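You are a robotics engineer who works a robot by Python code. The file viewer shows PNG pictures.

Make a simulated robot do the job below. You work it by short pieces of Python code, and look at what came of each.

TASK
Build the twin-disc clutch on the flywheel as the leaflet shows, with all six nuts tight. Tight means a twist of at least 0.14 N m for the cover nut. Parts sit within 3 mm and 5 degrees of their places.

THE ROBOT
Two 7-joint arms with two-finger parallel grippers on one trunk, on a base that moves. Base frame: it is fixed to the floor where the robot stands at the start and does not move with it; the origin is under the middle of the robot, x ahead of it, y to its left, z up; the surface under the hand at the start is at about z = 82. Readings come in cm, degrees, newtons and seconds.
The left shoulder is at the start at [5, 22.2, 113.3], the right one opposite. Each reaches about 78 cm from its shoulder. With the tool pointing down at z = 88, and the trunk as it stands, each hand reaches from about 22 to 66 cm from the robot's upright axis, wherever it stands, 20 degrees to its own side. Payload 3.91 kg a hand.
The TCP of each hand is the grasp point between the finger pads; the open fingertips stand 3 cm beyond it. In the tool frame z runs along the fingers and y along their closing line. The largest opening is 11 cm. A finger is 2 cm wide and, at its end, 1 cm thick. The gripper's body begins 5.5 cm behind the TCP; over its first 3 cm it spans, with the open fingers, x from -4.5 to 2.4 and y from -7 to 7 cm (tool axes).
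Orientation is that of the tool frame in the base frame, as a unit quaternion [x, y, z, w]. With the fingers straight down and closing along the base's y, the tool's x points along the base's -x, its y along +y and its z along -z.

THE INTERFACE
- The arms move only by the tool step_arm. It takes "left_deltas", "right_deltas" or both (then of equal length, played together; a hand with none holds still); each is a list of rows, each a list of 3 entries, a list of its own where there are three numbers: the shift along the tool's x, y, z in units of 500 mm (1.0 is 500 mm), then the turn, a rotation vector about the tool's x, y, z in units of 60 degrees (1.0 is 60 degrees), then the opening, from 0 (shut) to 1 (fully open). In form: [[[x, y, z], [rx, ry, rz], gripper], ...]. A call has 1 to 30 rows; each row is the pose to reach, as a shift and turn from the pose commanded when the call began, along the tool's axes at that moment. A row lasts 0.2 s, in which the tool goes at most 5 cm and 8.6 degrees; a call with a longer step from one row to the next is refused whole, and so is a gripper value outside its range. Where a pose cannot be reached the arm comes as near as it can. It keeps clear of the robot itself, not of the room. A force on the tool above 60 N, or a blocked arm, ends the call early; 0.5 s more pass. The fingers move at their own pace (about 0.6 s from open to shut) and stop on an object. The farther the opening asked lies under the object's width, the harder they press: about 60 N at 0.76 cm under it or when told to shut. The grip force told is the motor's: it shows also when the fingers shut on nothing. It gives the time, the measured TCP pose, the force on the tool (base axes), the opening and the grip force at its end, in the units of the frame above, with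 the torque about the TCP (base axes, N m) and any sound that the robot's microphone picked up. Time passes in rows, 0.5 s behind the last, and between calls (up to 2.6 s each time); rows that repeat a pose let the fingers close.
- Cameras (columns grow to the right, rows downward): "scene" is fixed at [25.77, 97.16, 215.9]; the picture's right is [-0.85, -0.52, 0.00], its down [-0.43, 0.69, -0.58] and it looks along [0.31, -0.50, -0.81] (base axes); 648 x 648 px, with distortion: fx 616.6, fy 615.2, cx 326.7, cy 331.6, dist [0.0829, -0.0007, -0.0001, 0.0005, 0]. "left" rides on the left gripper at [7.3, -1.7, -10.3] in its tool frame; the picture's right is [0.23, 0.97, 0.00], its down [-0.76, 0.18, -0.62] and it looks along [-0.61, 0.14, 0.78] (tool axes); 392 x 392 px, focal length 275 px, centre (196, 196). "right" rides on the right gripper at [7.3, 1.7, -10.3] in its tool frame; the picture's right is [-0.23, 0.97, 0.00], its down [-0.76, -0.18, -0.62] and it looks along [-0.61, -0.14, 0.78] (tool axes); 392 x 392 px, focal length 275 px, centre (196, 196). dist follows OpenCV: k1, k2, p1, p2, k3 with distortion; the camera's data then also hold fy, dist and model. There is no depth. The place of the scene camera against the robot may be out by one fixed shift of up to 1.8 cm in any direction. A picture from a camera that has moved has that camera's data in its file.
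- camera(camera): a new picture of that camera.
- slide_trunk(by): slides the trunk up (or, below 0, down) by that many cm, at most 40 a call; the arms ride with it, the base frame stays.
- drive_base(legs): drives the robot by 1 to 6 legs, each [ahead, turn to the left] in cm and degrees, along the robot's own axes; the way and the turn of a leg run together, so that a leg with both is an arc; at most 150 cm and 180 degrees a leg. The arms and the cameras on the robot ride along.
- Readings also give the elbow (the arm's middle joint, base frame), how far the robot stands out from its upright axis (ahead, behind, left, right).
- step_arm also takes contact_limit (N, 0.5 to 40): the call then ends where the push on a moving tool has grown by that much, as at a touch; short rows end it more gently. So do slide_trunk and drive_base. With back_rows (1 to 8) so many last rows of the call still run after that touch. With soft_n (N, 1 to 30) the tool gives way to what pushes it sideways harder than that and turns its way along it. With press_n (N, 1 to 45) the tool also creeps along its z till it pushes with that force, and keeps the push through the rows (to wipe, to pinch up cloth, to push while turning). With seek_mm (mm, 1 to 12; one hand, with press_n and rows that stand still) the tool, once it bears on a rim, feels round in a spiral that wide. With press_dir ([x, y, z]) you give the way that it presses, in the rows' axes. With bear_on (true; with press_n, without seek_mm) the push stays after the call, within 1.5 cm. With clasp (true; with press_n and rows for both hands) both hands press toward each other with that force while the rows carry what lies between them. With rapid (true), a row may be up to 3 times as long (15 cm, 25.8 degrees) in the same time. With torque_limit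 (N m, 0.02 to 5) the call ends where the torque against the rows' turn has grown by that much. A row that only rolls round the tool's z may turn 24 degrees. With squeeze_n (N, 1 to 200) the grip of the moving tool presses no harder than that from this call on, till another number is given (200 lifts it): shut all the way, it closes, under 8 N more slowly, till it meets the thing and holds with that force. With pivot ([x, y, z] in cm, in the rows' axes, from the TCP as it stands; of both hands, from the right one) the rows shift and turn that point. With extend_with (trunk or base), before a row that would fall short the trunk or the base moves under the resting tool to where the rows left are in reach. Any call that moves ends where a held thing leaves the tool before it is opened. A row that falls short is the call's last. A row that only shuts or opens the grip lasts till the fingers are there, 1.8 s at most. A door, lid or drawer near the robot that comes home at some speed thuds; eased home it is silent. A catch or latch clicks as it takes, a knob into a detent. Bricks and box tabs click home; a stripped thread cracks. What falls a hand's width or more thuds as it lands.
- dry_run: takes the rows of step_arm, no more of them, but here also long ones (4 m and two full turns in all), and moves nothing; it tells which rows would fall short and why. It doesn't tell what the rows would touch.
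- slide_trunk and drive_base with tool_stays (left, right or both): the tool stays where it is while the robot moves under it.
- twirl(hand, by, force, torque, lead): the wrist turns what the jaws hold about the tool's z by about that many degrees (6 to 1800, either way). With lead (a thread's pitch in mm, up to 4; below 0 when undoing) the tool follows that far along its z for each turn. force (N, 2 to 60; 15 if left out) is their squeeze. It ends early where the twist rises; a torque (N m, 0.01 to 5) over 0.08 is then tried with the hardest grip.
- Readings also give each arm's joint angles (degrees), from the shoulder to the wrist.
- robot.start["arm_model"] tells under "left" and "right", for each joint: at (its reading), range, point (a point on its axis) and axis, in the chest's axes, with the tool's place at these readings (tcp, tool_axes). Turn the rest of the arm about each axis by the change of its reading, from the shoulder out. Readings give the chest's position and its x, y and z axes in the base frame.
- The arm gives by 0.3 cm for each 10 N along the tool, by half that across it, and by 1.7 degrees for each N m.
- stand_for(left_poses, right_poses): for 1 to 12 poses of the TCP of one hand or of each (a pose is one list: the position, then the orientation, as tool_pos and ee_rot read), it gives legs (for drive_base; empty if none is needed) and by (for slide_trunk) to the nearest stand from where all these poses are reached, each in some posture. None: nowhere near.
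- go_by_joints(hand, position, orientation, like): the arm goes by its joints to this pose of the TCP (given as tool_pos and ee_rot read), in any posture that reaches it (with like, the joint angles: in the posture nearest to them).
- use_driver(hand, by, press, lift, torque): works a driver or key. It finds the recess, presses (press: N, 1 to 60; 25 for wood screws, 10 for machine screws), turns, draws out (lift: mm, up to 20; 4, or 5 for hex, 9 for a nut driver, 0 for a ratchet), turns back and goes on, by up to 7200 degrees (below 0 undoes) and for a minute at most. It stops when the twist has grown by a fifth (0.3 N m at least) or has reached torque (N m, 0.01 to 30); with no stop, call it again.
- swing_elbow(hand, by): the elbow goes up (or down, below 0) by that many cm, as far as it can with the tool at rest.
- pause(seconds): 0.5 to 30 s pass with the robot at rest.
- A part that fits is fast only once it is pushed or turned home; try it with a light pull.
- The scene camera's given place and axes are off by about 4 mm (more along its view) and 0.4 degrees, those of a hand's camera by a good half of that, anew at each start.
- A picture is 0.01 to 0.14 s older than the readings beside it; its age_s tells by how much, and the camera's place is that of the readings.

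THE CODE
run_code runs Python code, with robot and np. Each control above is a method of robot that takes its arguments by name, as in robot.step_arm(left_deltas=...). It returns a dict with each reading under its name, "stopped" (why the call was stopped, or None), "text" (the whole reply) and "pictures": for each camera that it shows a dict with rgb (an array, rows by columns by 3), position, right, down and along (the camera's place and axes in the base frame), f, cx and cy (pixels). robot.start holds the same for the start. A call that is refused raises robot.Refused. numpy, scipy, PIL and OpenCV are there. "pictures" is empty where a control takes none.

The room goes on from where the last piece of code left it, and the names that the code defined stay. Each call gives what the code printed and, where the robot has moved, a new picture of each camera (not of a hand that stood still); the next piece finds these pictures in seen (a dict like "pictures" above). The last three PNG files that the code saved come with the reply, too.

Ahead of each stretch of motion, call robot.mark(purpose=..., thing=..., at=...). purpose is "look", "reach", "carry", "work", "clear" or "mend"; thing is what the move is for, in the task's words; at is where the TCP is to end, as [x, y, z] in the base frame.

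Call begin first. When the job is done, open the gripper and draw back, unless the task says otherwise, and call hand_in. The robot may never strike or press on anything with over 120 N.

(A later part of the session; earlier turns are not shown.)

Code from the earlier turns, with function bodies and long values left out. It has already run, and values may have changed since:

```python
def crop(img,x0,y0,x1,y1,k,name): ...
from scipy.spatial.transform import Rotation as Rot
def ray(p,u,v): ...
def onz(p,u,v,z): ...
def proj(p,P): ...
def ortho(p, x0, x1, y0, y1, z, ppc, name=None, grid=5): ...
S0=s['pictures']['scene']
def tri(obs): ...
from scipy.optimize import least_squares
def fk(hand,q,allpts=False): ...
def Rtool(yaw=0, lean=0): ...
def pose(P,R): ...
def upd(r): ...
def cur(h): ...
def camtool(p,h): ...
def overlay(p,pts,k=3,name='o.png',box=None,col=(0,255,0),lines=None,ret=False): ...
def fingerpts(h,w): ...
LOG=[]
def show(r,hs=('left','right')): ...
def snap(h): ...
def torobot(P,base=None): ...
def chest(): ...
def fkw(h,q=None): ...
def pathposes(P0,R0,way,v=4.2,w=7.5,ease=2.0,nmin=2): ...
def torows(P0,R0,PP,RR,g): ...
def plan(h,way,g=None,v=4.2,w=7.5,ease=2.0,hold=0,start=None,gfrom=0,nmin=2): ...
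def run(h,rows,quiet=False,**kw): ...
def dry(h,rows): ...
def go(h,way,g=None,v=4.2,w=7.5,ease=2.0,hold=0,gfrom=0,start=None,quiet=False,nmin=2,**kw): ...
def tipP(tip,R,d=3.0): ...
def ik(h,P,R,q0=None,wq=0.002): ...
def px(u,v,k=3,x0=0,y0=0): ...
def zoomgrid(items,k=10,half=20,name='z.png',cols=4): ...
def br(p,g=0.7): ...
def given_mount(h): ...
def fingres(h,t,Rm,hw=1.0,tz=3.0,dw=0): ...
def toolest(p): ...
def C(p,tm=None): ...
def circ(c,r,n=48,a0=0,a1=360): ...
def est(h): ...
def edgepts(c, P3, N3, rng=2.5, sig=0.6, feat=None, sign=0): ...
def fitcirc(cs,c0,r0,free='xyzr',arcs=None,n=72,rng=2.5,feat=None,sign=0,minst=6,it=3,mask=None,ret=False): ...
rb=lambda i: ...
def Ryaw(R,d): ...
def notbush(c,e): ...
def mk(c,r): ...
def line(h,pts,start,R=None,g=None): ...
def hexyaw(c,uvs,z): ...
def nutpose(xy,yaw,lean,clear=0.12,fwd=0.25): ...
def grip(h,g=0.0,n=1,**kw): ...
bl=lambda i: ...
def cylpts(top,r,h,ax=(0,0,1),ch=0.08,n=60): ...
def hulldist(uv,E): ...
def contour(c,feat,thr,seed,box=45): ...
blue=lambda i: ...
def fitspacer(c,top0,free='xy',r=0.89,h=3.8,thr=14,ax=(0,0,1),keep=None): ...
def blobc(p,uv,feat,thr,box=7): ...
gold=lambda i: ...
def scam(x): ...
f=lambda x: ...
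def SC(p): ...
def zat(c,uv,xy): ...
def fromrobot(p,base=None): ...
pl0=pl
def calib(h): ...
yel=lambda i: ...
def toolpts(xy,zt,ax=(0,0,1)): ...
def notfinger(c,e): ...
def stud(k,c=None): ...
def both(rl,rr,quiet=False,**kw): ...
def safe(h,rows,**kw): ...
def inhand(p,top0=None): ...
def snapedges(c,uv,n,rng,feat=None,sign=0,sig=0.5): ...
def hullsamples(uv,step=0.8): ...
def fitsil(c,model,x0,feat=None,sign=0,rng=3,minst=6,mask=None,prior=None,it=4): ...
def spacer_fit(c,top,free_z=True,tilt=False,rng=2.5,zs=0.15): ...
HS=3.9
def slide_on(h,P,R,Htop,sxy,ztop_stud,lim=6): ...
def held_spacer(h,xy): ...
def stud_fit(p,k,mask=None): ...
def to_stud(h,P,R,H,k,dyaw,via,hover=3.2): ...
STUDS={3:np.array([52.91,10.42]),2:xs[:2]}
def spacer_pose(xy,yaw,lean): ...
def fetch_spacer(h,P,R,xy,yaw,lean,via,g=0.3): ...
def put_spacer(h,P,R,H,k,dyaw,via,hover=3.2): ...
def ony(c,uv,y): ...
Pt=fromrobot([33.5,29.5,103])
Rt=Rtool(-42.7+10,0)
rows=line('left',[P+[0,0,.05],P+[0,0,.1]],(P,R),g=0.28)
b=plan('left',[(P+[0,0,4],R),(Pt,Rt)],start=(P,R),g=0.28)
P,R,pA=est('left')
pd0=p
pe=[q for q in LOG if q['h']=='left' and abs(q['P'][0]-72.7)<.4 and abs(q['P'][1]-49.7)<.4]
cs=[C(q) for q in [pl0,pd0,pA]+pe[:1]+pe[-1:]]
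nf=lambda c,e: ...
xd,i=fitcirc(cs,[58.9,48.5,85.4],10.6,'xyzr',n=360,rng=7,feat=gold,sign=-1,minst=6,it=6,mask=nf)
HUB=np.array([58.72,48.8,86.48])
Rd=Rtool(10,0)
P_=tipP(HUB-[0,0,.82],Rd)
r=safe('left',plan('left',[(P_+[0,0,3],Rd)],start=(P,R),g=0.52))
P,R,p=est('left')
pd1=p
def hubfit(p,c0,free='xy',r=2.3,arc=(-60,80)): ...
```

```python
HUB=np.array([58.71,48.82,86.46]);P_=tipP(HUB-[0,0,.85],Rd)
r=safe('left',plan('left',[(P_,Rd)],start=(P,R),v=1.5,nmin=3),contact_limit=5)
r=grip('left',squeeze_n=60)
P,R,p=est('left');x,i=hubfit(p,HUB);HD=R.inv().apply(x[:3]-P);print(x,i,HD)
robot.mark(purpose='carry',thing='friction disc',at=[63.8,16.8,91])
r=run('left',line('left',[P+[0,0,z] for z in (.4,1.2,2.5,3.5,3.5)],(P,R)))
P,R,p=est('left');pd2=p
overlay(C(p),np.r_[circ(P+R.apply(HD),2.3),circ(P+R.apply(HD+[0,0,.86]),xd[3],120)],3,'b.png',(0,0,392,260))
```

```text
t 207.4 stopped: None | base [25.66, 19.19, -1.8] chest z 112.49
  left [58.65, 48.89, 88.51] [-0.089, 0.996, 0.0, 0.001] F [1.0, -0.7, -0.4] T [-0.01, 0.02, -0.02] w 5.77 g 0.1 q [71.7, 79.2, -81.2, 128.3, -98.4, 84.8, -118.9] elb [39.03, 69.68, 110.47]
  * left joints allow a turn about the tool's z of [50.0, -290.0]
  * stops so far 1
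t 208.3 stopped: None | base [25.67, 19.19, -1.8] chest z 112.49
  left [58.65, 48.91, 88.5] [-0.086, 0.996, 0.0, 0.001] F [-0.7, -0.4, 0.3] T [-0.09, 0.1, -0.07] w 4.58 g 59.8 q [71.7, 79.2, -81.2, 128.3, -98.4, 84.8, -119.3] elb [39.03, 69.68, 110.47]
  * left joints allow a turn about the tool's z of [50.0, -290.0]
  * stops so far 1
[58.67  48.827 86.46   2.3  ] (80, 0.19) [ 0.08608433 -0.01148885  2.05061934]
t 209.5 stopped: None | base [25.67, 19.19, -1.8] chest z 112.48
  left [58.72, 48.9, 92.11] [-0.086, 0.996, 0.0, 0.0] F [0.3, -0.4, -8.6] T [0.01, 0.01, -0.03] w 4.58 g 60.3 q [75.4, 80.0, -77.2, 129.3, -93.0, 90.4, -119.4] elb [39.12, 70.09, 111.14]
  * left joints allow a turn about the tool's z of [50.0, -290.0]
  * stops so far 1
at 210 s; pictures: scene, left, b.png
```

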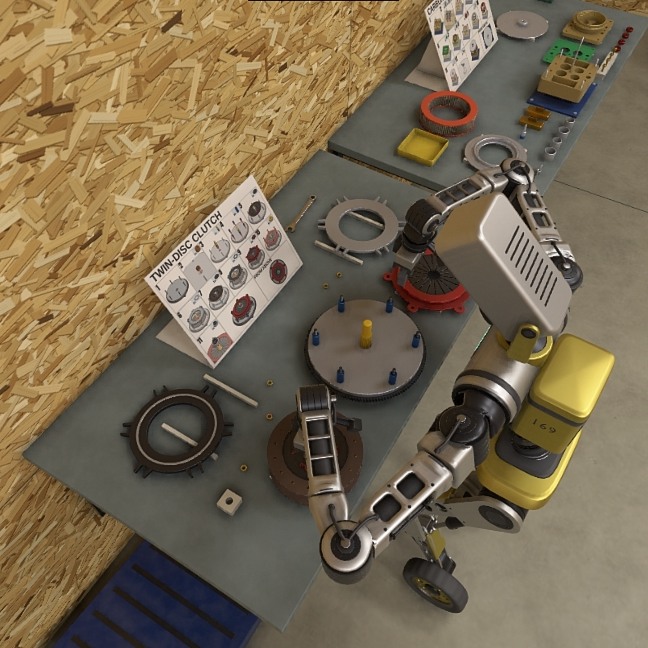

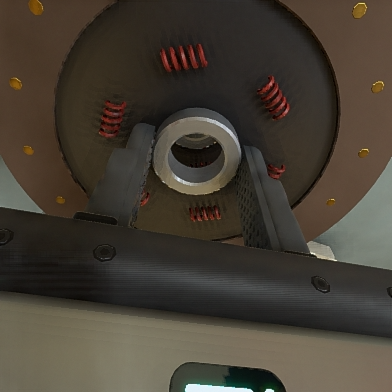

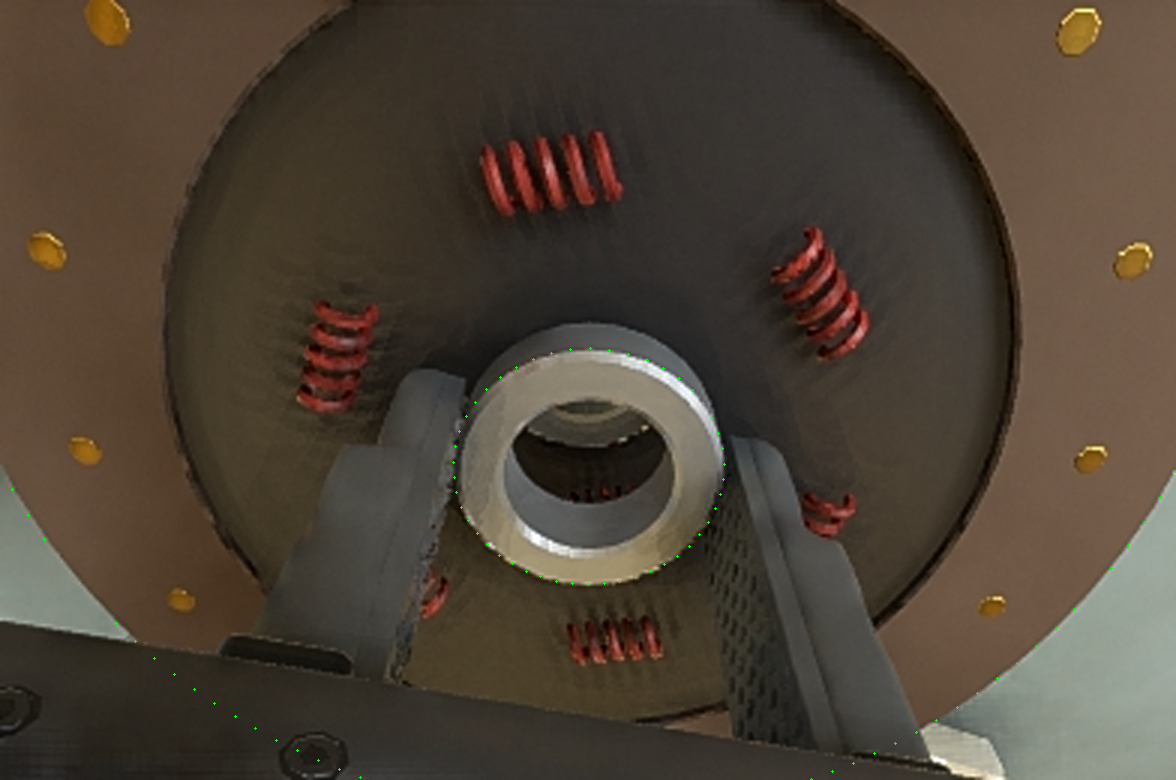

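```python
Pr,Rr,pr=est('right');prC=pr
for k in (4,5):
    print(k,spacer_fit(C(pr),np.r_[STUDS[k],87.0+HS],False,rng=3)[:2],STUDS[k])
pt=[q for q in LOG if q['h']=='right' and abs(q['P'][0]-52.55)<.2 and q['P'][2]>100][0]
print('tool top',fitcirc([C(pt)],[63.8,16.8,95.8],1.09,'xy',arcs=[(-30,120)],feat=yel,sign=-1,rng=5), fitcirc([C(pt)],[63.8,16.8,87.05],1.38,'xy',arcs=[(150,270)],feat=yel,sign=-1,rng=4))
Rf=Ryaw(R,-35);T=np.array([63.8,16.8,96.0+0.7+1.75])-Rf.apply(HD)
rl=plan('left',[([59.3,45,99.5],Ryaw(R,-4)),([61.5,31,102],Ryaw(R,-20)),(T+[0,0.5,1.2],Rf),(T,Rf)],start=(P,R),v=3.2,w=6)
rr=plan('right',[([72,-17,103],Rtool(-15,0))],start=(Pr,Rr),g=0.62)
r=both(rl,rr)
P,R,p=est('left');print(P-T);Pr,Rr,pr=est('right')
overlay(C(p),np.r_[circ(P+R.apply(HD),2.3),circ([63.8,16.8,95.85],1.05)],7,'b.png',(130,90,260,210))
overlay(C(pr),None,3,'a.png',(0,0,392,260))
```

```text
4 (array([63.769,  4.189]), (136, 0.13)) [63.853  4.148]
5 (array([74.536, 10.612]), (120, 0.17)) [74.721 10.526]
tool top (array([64.296, 16.778, 95.8  ,  1.09 ]), (67, 0.17)) (array([63.538, 16.83 , 87.05 ,  1.38 ]), (67, 0.34))
t 212.7 stopped: None | base [25.66, 19.19, -1.8] chest z 112.57
  left [63.98, 16.71, 100.41] [0.217, 0.976, -0.001, 0.0] F [-0.2, -0.3, -9.3] T [0.0, 0.0, -0.01] w 4.58 g 60.1 q [94.1, 12.9, -81.8, 97.6, -84.8, 98.4, -117.8] elb [60.57, 44.92, 115.03]
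  right [72.19, -17.07, 103.05] [0.132, 0.991, 0.002, 0.0] F [0.6, 0.1, -0.9] T [0.0, -0.02, 0.01] w 6.82 g 0.1 q [98.4, 57.9, -84.0, 85.7, -86.3, 103.1, -138.2] elb [46.08, -27.62, 115.34]
  * left joints allow a turn about the tool's z of [50.0, -290.0]
  * right joints allow a turn about the tool's z of [310.0, -30.0]
  * stops so far 1
[ 0.05569061 -0.10712364 -0.13844906]
at 213 s; pictures: scene, right, left, b.png, a.png
```

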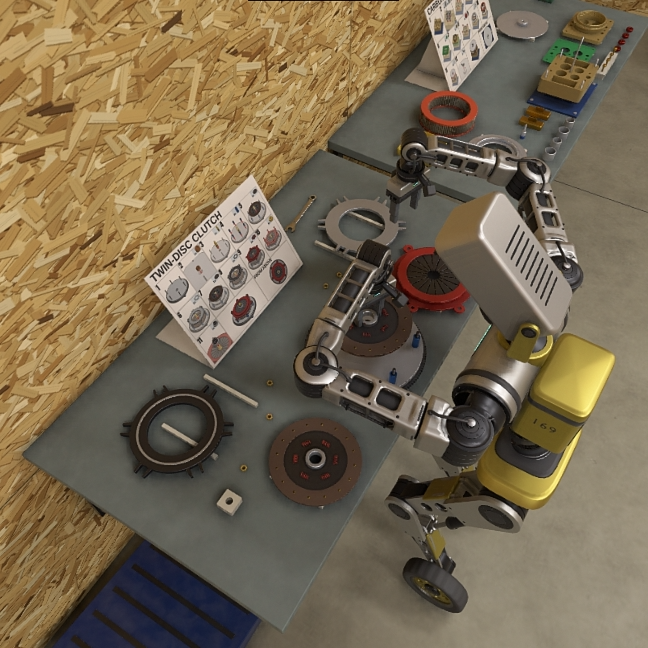

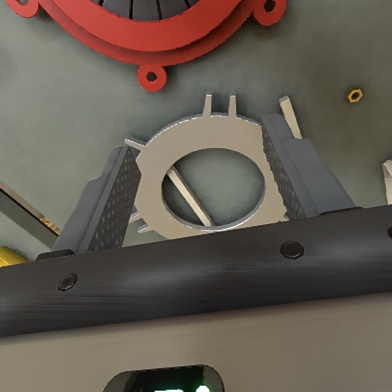

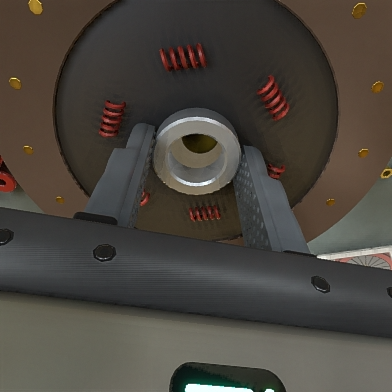

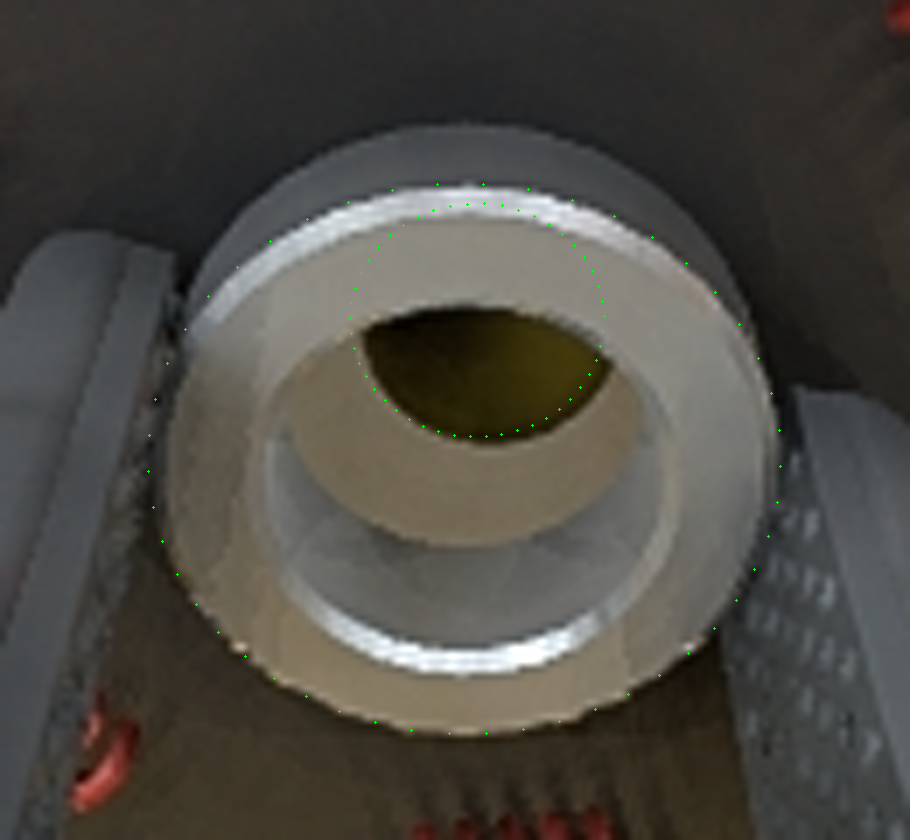

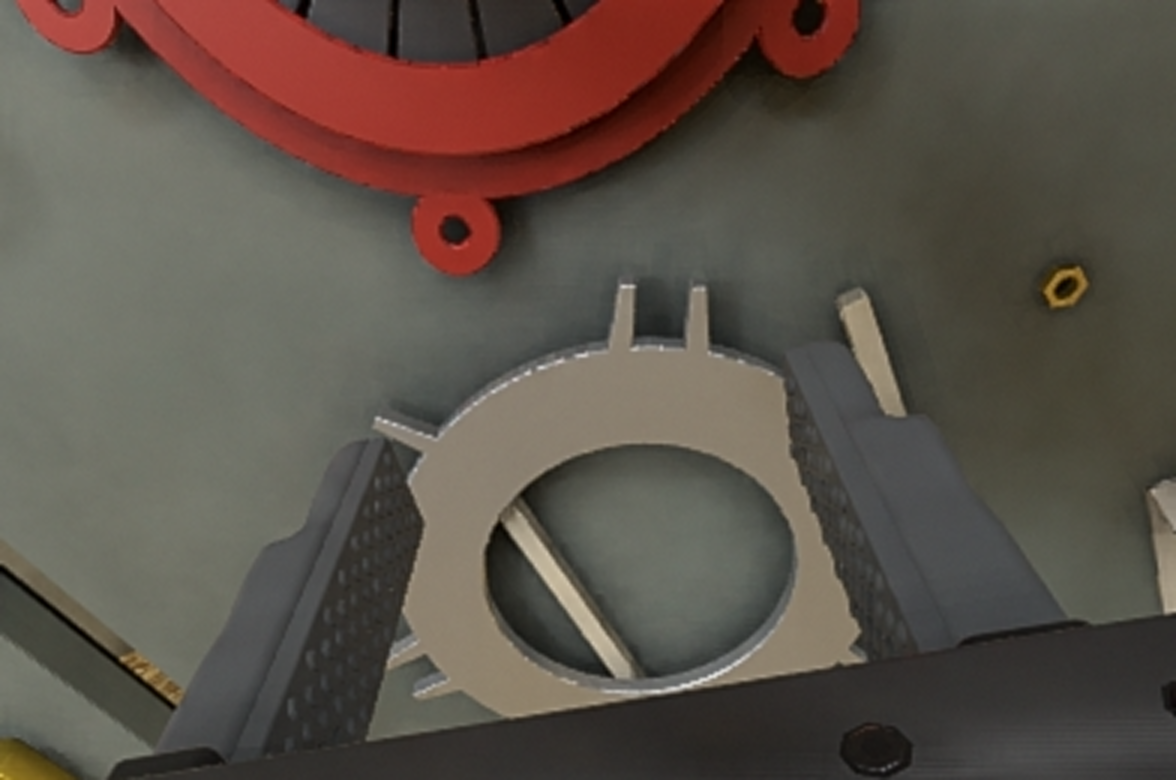

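```python
def disc_down(P,R,HD,zseat,lim=10):
    T=np.array([63.82,16.82,zseat+1.75])-R.apply(HD);h0=P[2]-T[2]
    zs=[z for z in np.arange(h0-0.8,0.9,-1.0)]+[0.6,0.3,0.05,-0.15,-0.35,-0.55,-0.8]
    r=run('left',line('left',[T+[0,0,z] for z in zs],(P,R)),contact_limit=lim)
    P,R,p=est('left');print('hub top',(P+R.apply(HD)).round(2));return P,R,p
P,R,p=disc_down(P,R,HD,87.0)
overlay(C(p),None,3,'b.png',(0,0,392,260))
```

```text
t 218.0 stopped: stopped in row 15 (left hand): the force on the tool changed by as much as was asked; the commanded pose now lies on the row's line, as far along as the tool got | base [25.66, 19.19, -1.8] chest z 112.57
  left [63.88, 16.78, 90.97] [0.217, 0.976, -0.001, 0.0] F [-0.2, 1.4, -8.1] T [0.01, -0.06, 0.0] w 4.58 g 60.0 q [85.0, 13.9, -89.5, 99.0, -94.9, 90.0, -118.1] elb [60.52, 45.65, 110.0]
  * left joints allow a turn about the tool's z of [50.0, -290.0]
  * stops so far 1
  * stopped in row 15 (left hand) the force on the tool changed by as much as was asked; the commanded pose now lies on the row's line, as far along as the tool got
hub top [63.86 16.84 88.91]
at 218 s; pictures: scene, left, b.png
```

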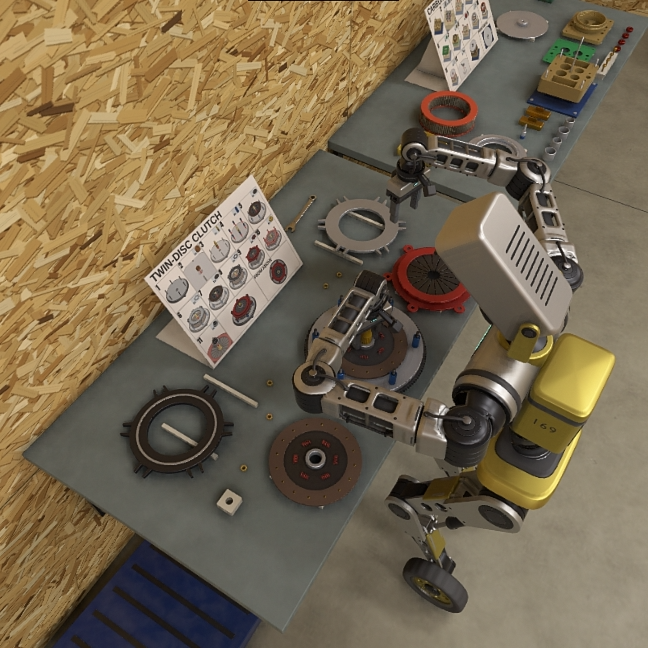

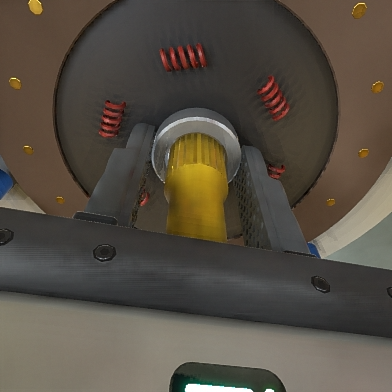

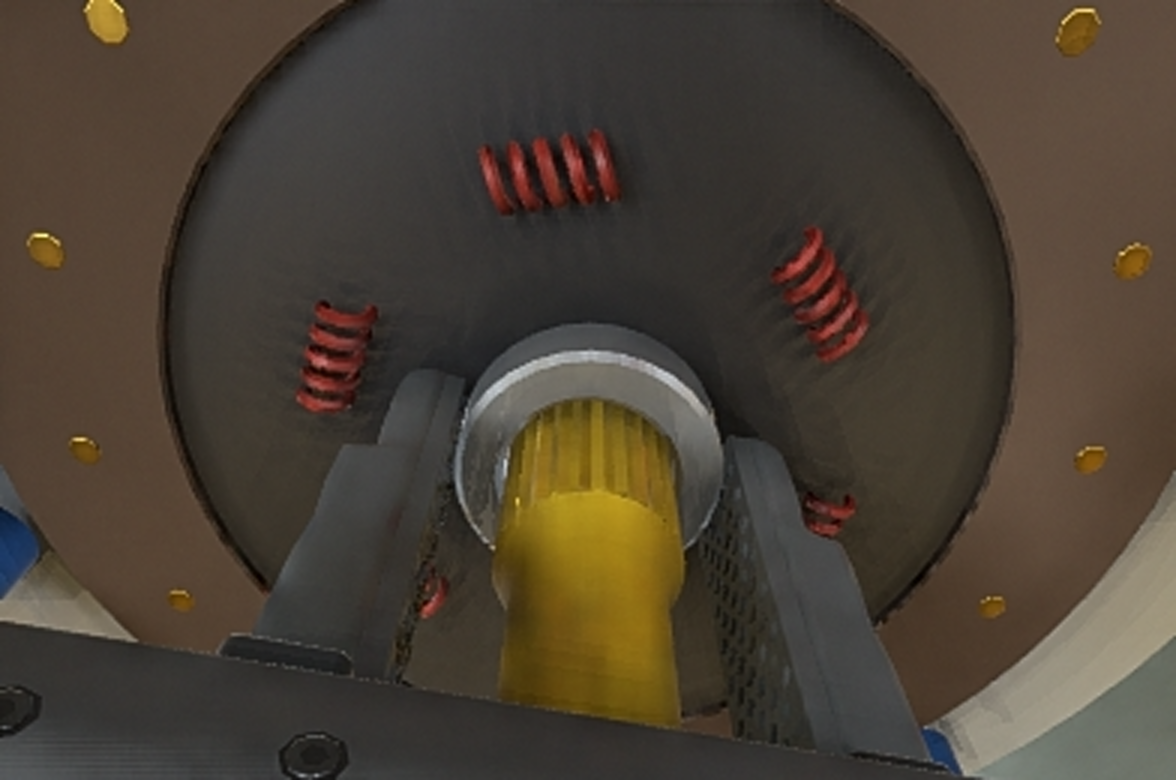

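```python
robot.mark(purpose='clear',thing='friction disc',at=[58.7,48.8,92])
HUB2=np.array([58.72,48.8,84.7])
rows=line('left',[P+[0,0,-.1],P+[0,0,0]],(P,R),g=0.52)+plan('left',[(P+[0,0,6],R),(P+[-0.3,2,10.3],R),([61,33,100.5],Rtool(-8,0)),(tipP(HUB2+[0,0,2.4],Rd),Rd)],start=(P,R),g=0.52)
r=safe('left',rows);P,R,p=est('left');pd3=p
Pr,Rr,pr=est('right');psv=pr;ps=snap('scene');S=SC(ps)
def ring3(x,r,n=120,a0=0,a1=360,dz=0):
    Rt=Rot.from_rotvec([x[3],x[4],0]);U=circ([0,0,0],1,n,a0,a1);return x[:3]+Rt.apply(r*U+[0,0,dz]),Rt.apply(U)
def fitrings(obs,x0,radii,free_r=True,rng=3,it=5,minst=8,prior=None):
    # obs: (cam, ring index, sign, mask, feat, arc)
    x=np.r_[x0,radii].astype(float)
    for _ in range(it):
        D=[]
        for c,k,sg,mask,feat,arc in obs:
            P3,N3=ring3(x,x[5+k],160,*arc);e,nn,st=edgepts(c,P3,N3,rng,feat=feat,sign=sg);ok=st>minst
            if mask is not None: ok&=mask(c,e)
            D.append((c,k,arc,ok,e,nn))
        def f(y):
            z=y if free_r else np.r_[y,x[5:]]
            return np.concatenate([((proj(c,ring3(z,z[5+k],160,*arc)[0])-e)*nn).sum(1)[ok] for c,k,arc,ok,e,nn in D]+([prior(z)] if prior else []))
        o=least_squares(f,x if free_r else x[:5],loss='cauchy',f_scale=0.35);x[:len(o.x)]=o.x;rng=max(1.2,rng*.7)
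    return x.round(3),(len(o.fun),np.median(abs(o.fun)).round(2))
c=C(psv);body=lambda c,e:(e[:,1]<255-0.15*e[:,0])&(e[:,0]>142)&(e[:,0]<262)
warm=lambda i:i[...,0]-i[...,1]
xs_,i=fitrings([(c,0,1,body,warm,(0,360)),(c,1,-1,body,warm,(0,360)),(S,0,1,None,warm,(0,360)),(S,1,-1,None,warm,(0,360))],[87,-22.5,84,0,0],[6.8,10.8],minst=3,rng=5);print(xs_,i,np.degrees(xs_[3:5]))
pts=np.r_[ring3(xs_,xs_[5])[0],ring3(xs_,xs_[6])[0]]
overlay(c,pts,5,'a.png',(100,70,320,250));overlay(S,pts,9,'b.png',(305,185,415,270))
```

```text
t 221.4 stopped: None | base [25.66, 19.18, -1.8] chest z 112.5
  left [58.69, 48.68, 90.15] [-0.086, 0.996, 0.001, 0.002] F [1.0, -0.5, 1.1] T [0.03, -0.01, 0.01] w 5.73 g 0.1 q [78.3, 79.5, -84.9, 129.0, -96.0, 86.3, -118.7] elb [39.19, 69.83, 111.25]
  * left joints allow a turn about the tool's z of [50.0, -290.0]
  * stops so far 1
[ 8.7183e+01 -2.2471e+01  8.3929e+01 -1.1000e-02  7.0000e-03  6.9160e+00
  1.0858e+01] (361, np.float64(0.2)) [-0.63025357  0.40107046]
at 221 s; pictures: scene, left, a.png, b.png
```

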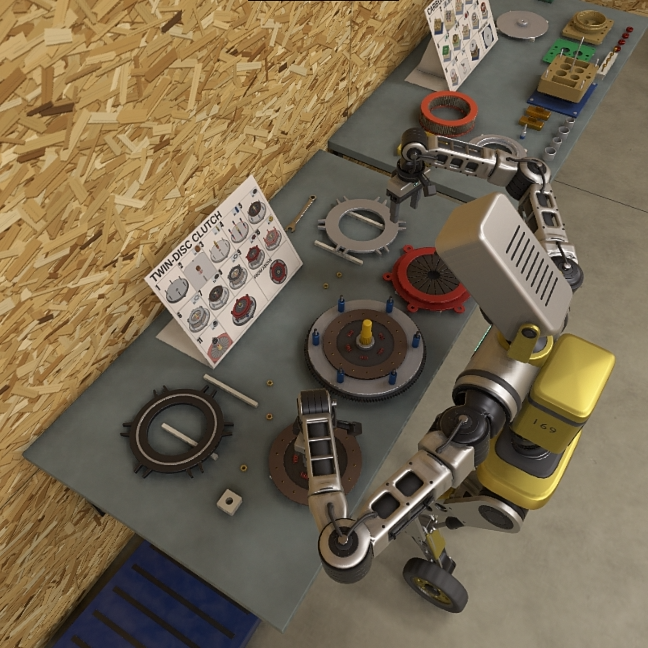

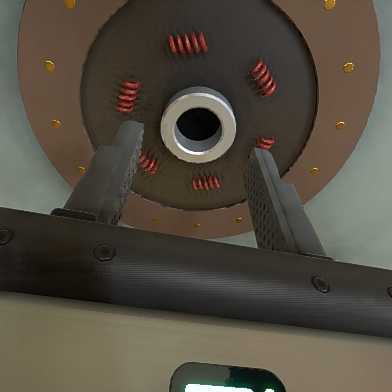

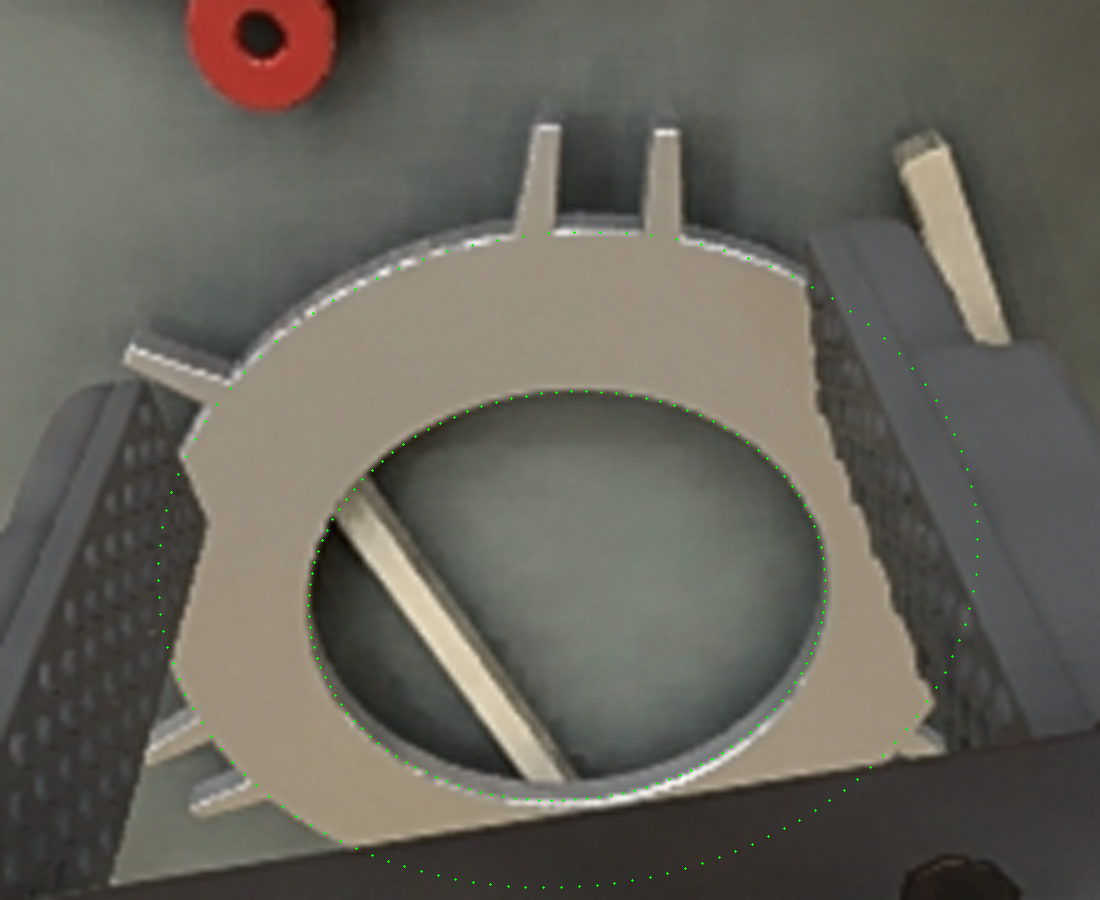

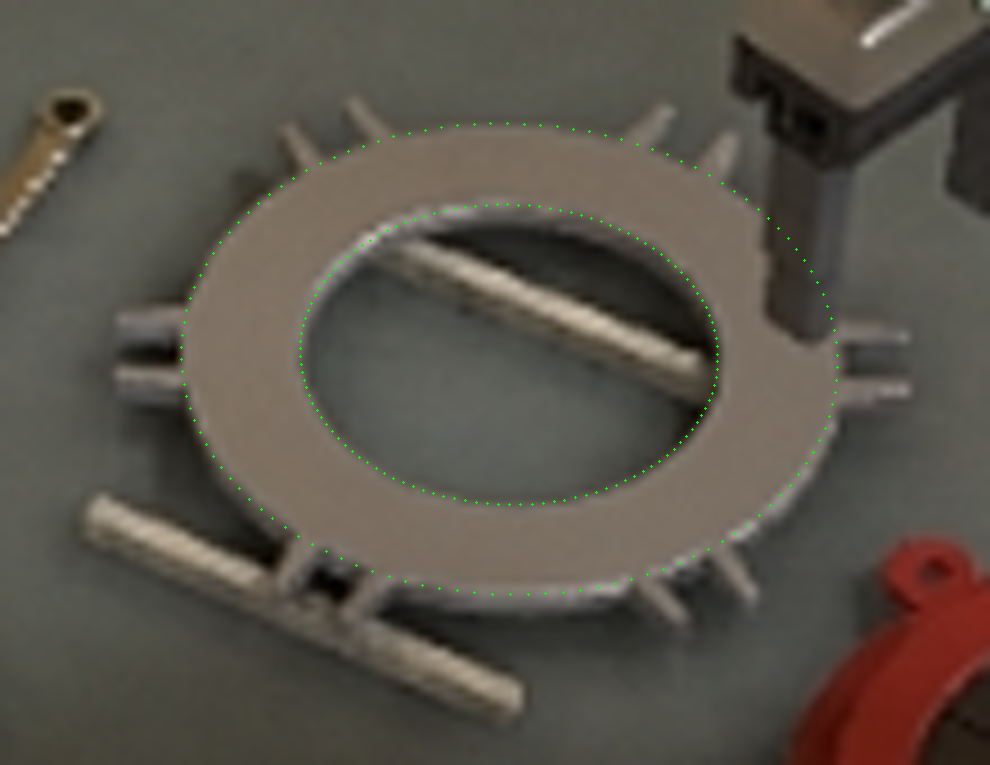

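```python
PC=np.array([87.18,-22.45,84.0]);Rp=Rtool(-90,0);P_=tipP(PC+[-8.87,0,-1.05],Rp)
robot.mark(purpose='reach',thing='middle plate',at=P_.tolist())
r=safe('right',plan('right',[(P_+[-.5,.5,8],Rtool(-75,0)),(P_+[0,0,4.5],Rp)],start=(Pr,Rr),g=0.5))
Pr,Rr,pr=est('right');psv2=pr;c=C(pr)
overlay(c,np.r_[ring3(xs_,xs_[5])[0],ring3(xs_,xs_[6])[0]],3,'a.png',(0,0,392,280))
```

```text
t 224.2 stopped: None | base [25.67, 19.19, -1.8] chest z 112.5
  right [78.37, -22.53, 90.47] [0.706, 0.708, -0.002, 0.0] F [0.2, -0.1, 1.0] T [-0.01, -0.02, 0.02] w 5.5 g 0.0 q [84.9, 49.7, -86.8, 60.9, -92.6, 88.0, -80.6] elb [49.59, -25.32, 110.87]
  * right joints allow a turn about the tool's z of [250.0, -90.0]
  * stops so far 1
at 224 s; pictures: scene, right, a.png
```

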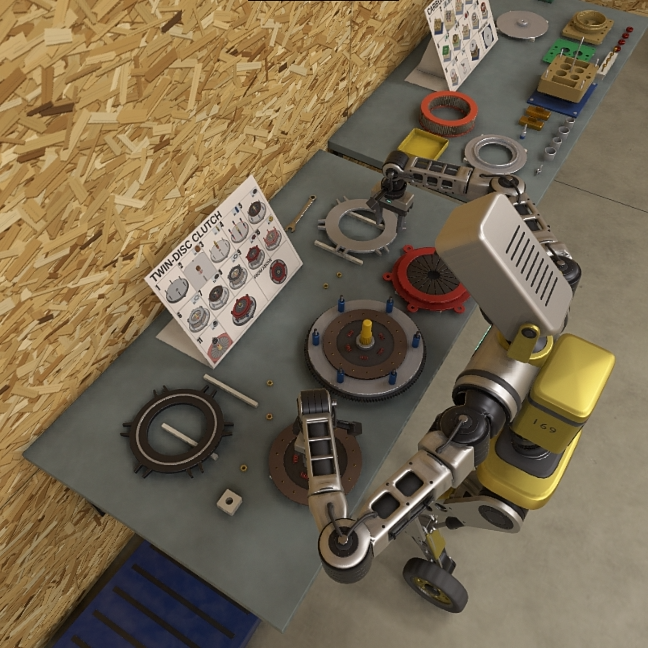

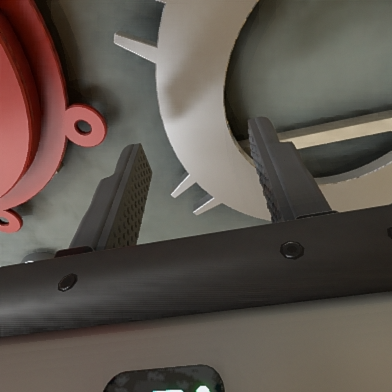

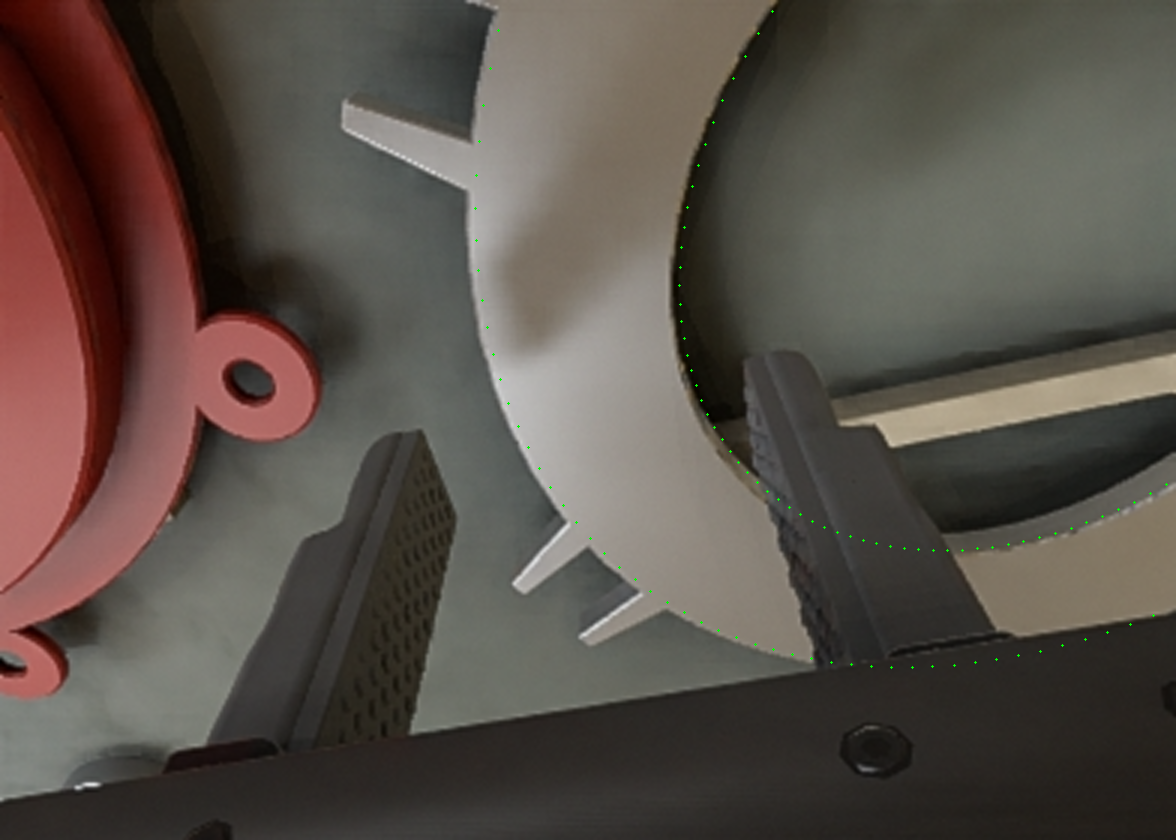

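```python
m2=lambda c,e:(e[:,1]<245-0.15*e[:,0]+10)&~((e[:,0]>243)&(e[:,0]<335)&(e[:,1]>110)&(e[:,0]<243+ (e[:,1]-110)*0.95+35))
obs=[(C(psv),0,1,body,warm,(0,360)),(C(psv),1,-1,body,warm,(0,360)),(c,0,1,m2,None,(120,260)),(c,1,-1,m2,None,(130,250))]
xs2,i=fitrings(obs,xs_[:5],xs_[5:],minst=3,rng=4,prior=lambda z:z[3:5]*600);print(xs2,i)
for z in (83.9,84.0,84.1):
    xx=xs2.copy();print(z,fitrings(obs[2:],[xx[0],xx[1],z,0,0],xx[5:],minst=3,rng=3,prior=lambda q,z=z:np.r_[q[3:5]*3000,(q[2]-z)*300]))
def forkuv(c,uv,cen,a):
    q=onz(c,*uv,cen[2])-cen;a=np.radians(a);return np.round([q[0]*np.cos(a)+q[1]*np.sin(a),-q[0]*np.sin(a)+q[1]*np.cos(a)],2)
cen=xs2[:3]
print('150',[forkuv(c,px(*uv),cen,150) for uv in[(343,102),(341,129),(473,143),(468,190),(496,9)]])
print('210',[forkuv(c,px(*uv),cen,210) for uv in[(512,585),(525,595),(568,522),(590,545),(578,638),(590,646),(642,593),(667,607)]])
q5=lambda u,v:px(u,v,5,100,70)
print('150 far',[forkuv(C(psv),q5(*uv),cen,150) for uv in[(533,125),(560,125),(515,236),(555,232),(654,129),(680,129),(645,233),(682,238)]])
zoomgrid([(pr,135,45),(pr,195,195)],k=10,half=32,name='a.png')
```

```text
[ 86.998 -22.394  84.318   0.     -0.      6.898  10.778] (303, np.float64(0.19))
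83.9 (array([ 87.094, -22.608,  83.9  ,   0.   ,  -0.   ,   7.015,  10.971]), (186, np.float64(0.2)))
84.0 (array([ 87.048, -22.567,  84.   ,   0.   ,  -0.   ,   6.971,  10.902]), (186, np.float64(0.2)))
84.1 (array([ 87.004, -22.525,  84.1  ,   0.   ,  -0.   ,   6.928,  10.835]), (186, np.float64(0.19)))
150 [array([12.91,  1.13]), array([12.9 ,  1.55]), array([10.67,  1.1 ]), array([10.59,  1.87]), array([10.71, -0.9 ])]
210 [array([12.95, -1.39]), array([12.95, -0.94]), array([10.61, -1.8 ]), array([10.69, -0.96]), array([12.97,  1.03]), array([12.94,  1.45]), array([10.74,  1.02]), array([10.58,  1.8 ])]
150 far [array([13.06,  1.59]), array([13.08,  1.03]), array([10.67,  1.86]), array([10.78,  0.99]), array([13.05, -0.92]), array([13.07, -1.46]), array([10.81, -0.97]), array([10.72, -1.79])]
at 224 s; pictures: a.png
```

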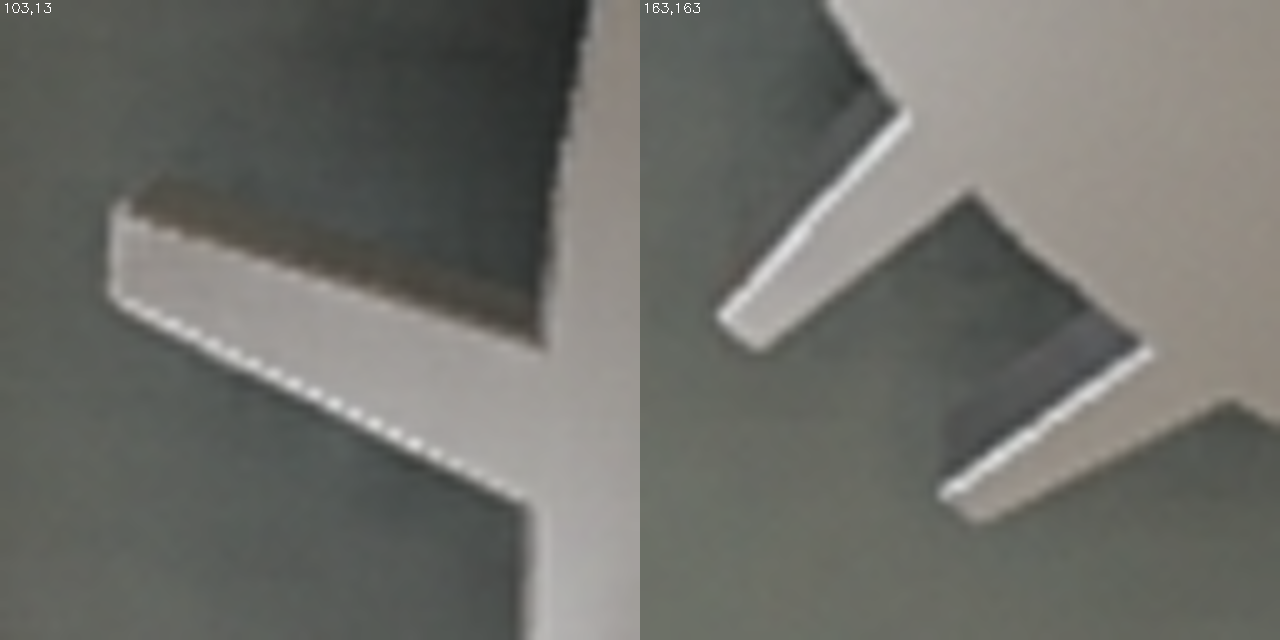

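```python
zt=84.15
a=onz(c,*px(1147-640,345,10,163,163),zt);print('fork side',zat(c,px(1088-640,308,10,163,163),a[:2]))
x,i=fitrings(obs[2:],[87,-22.5,zt,0,0],xs2[5:],minst=3,rng=3,prior=lambda q:np.r_[q[3:5]*3000,(q[2]-zt)*300]);print(x,i)
print('inner wall bottom',fitcirc([c],[x[0],x[1],83.2],x[5],'z',arcs=[(245,290)],sign=1,rng=3,n=40,mask=lambda c,e:e[:,0]>318))
xh,i=fitcirc([C(pd3)],HUB2,2.3,'xyz',arcs=[(-180,180)],n=90,rng=3,sign=-1,minst=12);print('hub2',xh,i, fitcirc([C(pd3)],[58.7,48.8,83.85],xd[3],'xyz',n=360,rng=4,feat=gold,sign=-1,minst=6,mask=nf))
PCs=x.copy()
P_=tipP([x[0]-(x[5]+x[6])/2,x[1],83.0],Rp)
r=safe('right',plan('right',[(P_+[0,0,1.5],Rp),(P_,Rp)],start=(Pr,Rr),v=2,nmin=3),contact_limit=5)
Pr,Rr,pr=est('right');psv3=pr
overlay(C(pr),np.r_[ring3(x,x[5])[0],ring3(x,x[6])[0]],3,'a.png',(0,0,392,280))
```

```text
fork side [ 77.73161509 -28.6785828   83.6602683 ]
[ 86.981 -22.503  84.15    0.     -0.      6.906  10.801] (186, np.float64(0.2))
inner wall bottom (array([ 86.981, -22.503,  83.237,   6.906]), (23, 0.07))
hub2 [58.7   48.782 84.66   2.3  ] (90, 0.09) (array([58.695, 48.801, 83.825, 10.655]), (68, 0.07))
t 226.5 stopped: None | base [25.66, 19.19, -1.8] chest z 112.5
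  right [78.23, -22.43, 85.94] [0.706, 0.708, 0.002, 0.0] F [0.1, 0.2, 0.2] T [0.0, 0.04, -0.01] w 5.5 g 0.1 q [79.8, 49.1, -87.3, 59.8, -93.1, 82.2, -81.2] elb [49.74, -25.0, 109.04]
  * right joints allow a turn about the tool's z of [250.0, -90.0]
  * stops so far 1
at 227 s; pictures: scene, right, a.png
```

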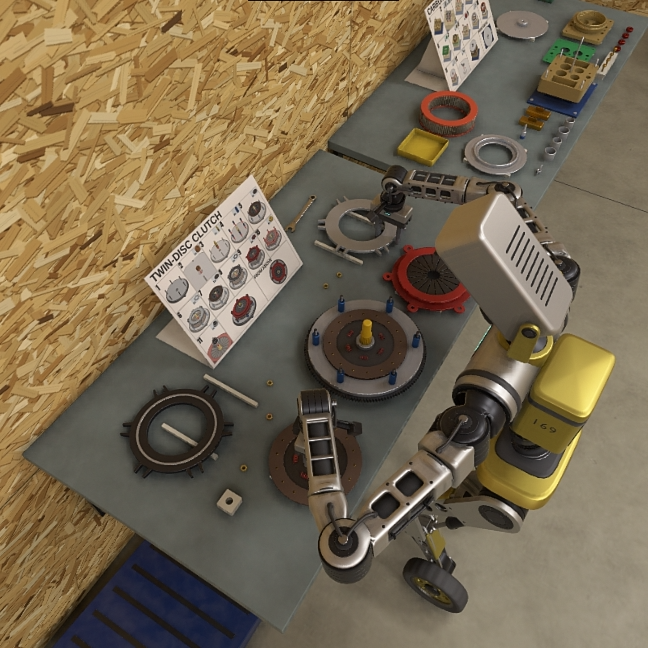

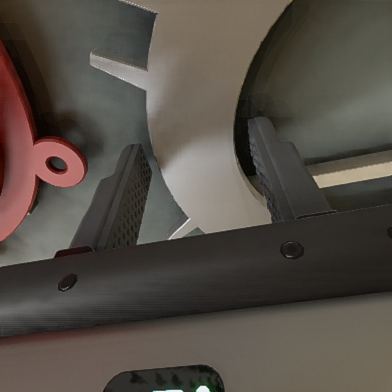

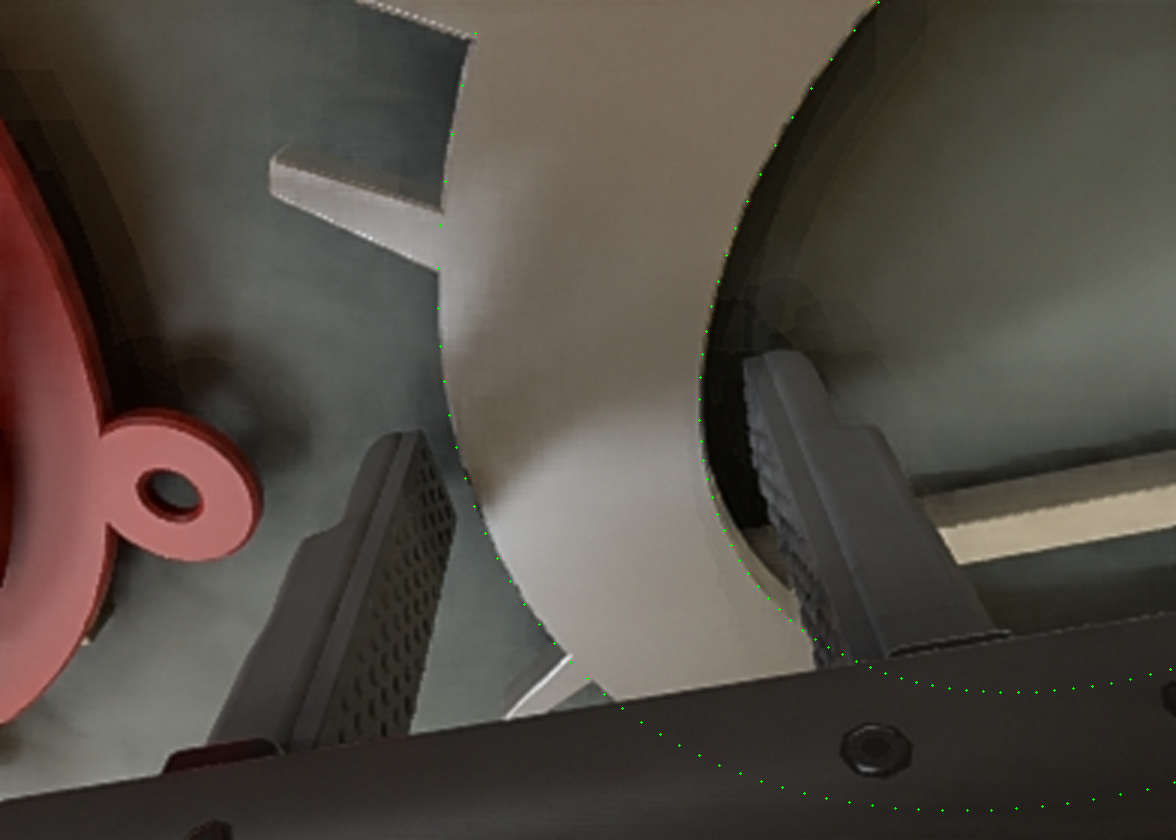

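```python
r=grip('right',squeeze_n=200)
Pr,Rr,pr=est('right');psv4=pr;Pg,Rg_=Pr,Rr
robot.mark(purpose='carry',thing='middle plate',at=[54.9,16.8,91])
r=run('right',line('right',[Pr+[0,0,z] for z in (.3,.9,1.8,2.6,3,3,3)],(Pr,Rr)))
Pr,Rr,pr=est('right');psv5=pr;ps=snap('scene')
Hc=Rg_.inv().apply(PCs[:3]-Pg);xx=np.r_[Pr+Rr.apply(Hc),(Rr*Rg_.inv()).as_rotvec()[:2]]
print('expected',xx,np.degrees(xx[3:]))
overlay(C(pr),np.r_[ring3(xx,PCs[5])[0],ring3(xx,PCs[6])[0]],3,'a.png',(0,0,392,280))
overlay(SC(ps),np.r_[ring3(xx,PCs[5])[0],ring3(xx,PCs[6])[0]],9,'b.png',(305,175,415,270))
```

```text
t 227.5 stopped: None | base [25.66, 19.19, -1.8] chest z 112.5
  right [78.27, -22.42, 85.94] [0.709, 0.705, 0.002, -0.001] F [0.5, 0.1, -0.1] T [-0.02, -0.01, -0.02] w 3.75 g 60.2 q [79.8, 49.0, -87.2, 59.7, -93.2, 82.1, -80.7] elb [49.74, -25.0, 109.04]
  * right joints allow a turn about the tool's z of [250.0, -90.0]
  * stops so far 1
t 229.0 stopped: None | base [25.66, 19.19, -1.8] chest z 112.62
  right [78.21, -22.38, 88.91] [0.708, 0.707, -0.001, 0.001] F [0.5, 0.3, -13.1] T [-0.16, 0.62, 0.06] w 3.82 g 60.1 q [83.8, 50.1, -88.5, 62.0, -92.2, 85.3, -79.8] elb [49.25, -25.26, 110.48]
  * right joints allow a turn about the tool's z of [250.0, -90.0]
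  * stops so far 1
expected [ 8.69260730e+01 -2.24471398e+01  8.71043421e+01 -5.10484348e-03
  2.51500791e-03] [-0.29248599  0.14409934]
at 229 s; pictures: scene, right, a.png, b.png
```

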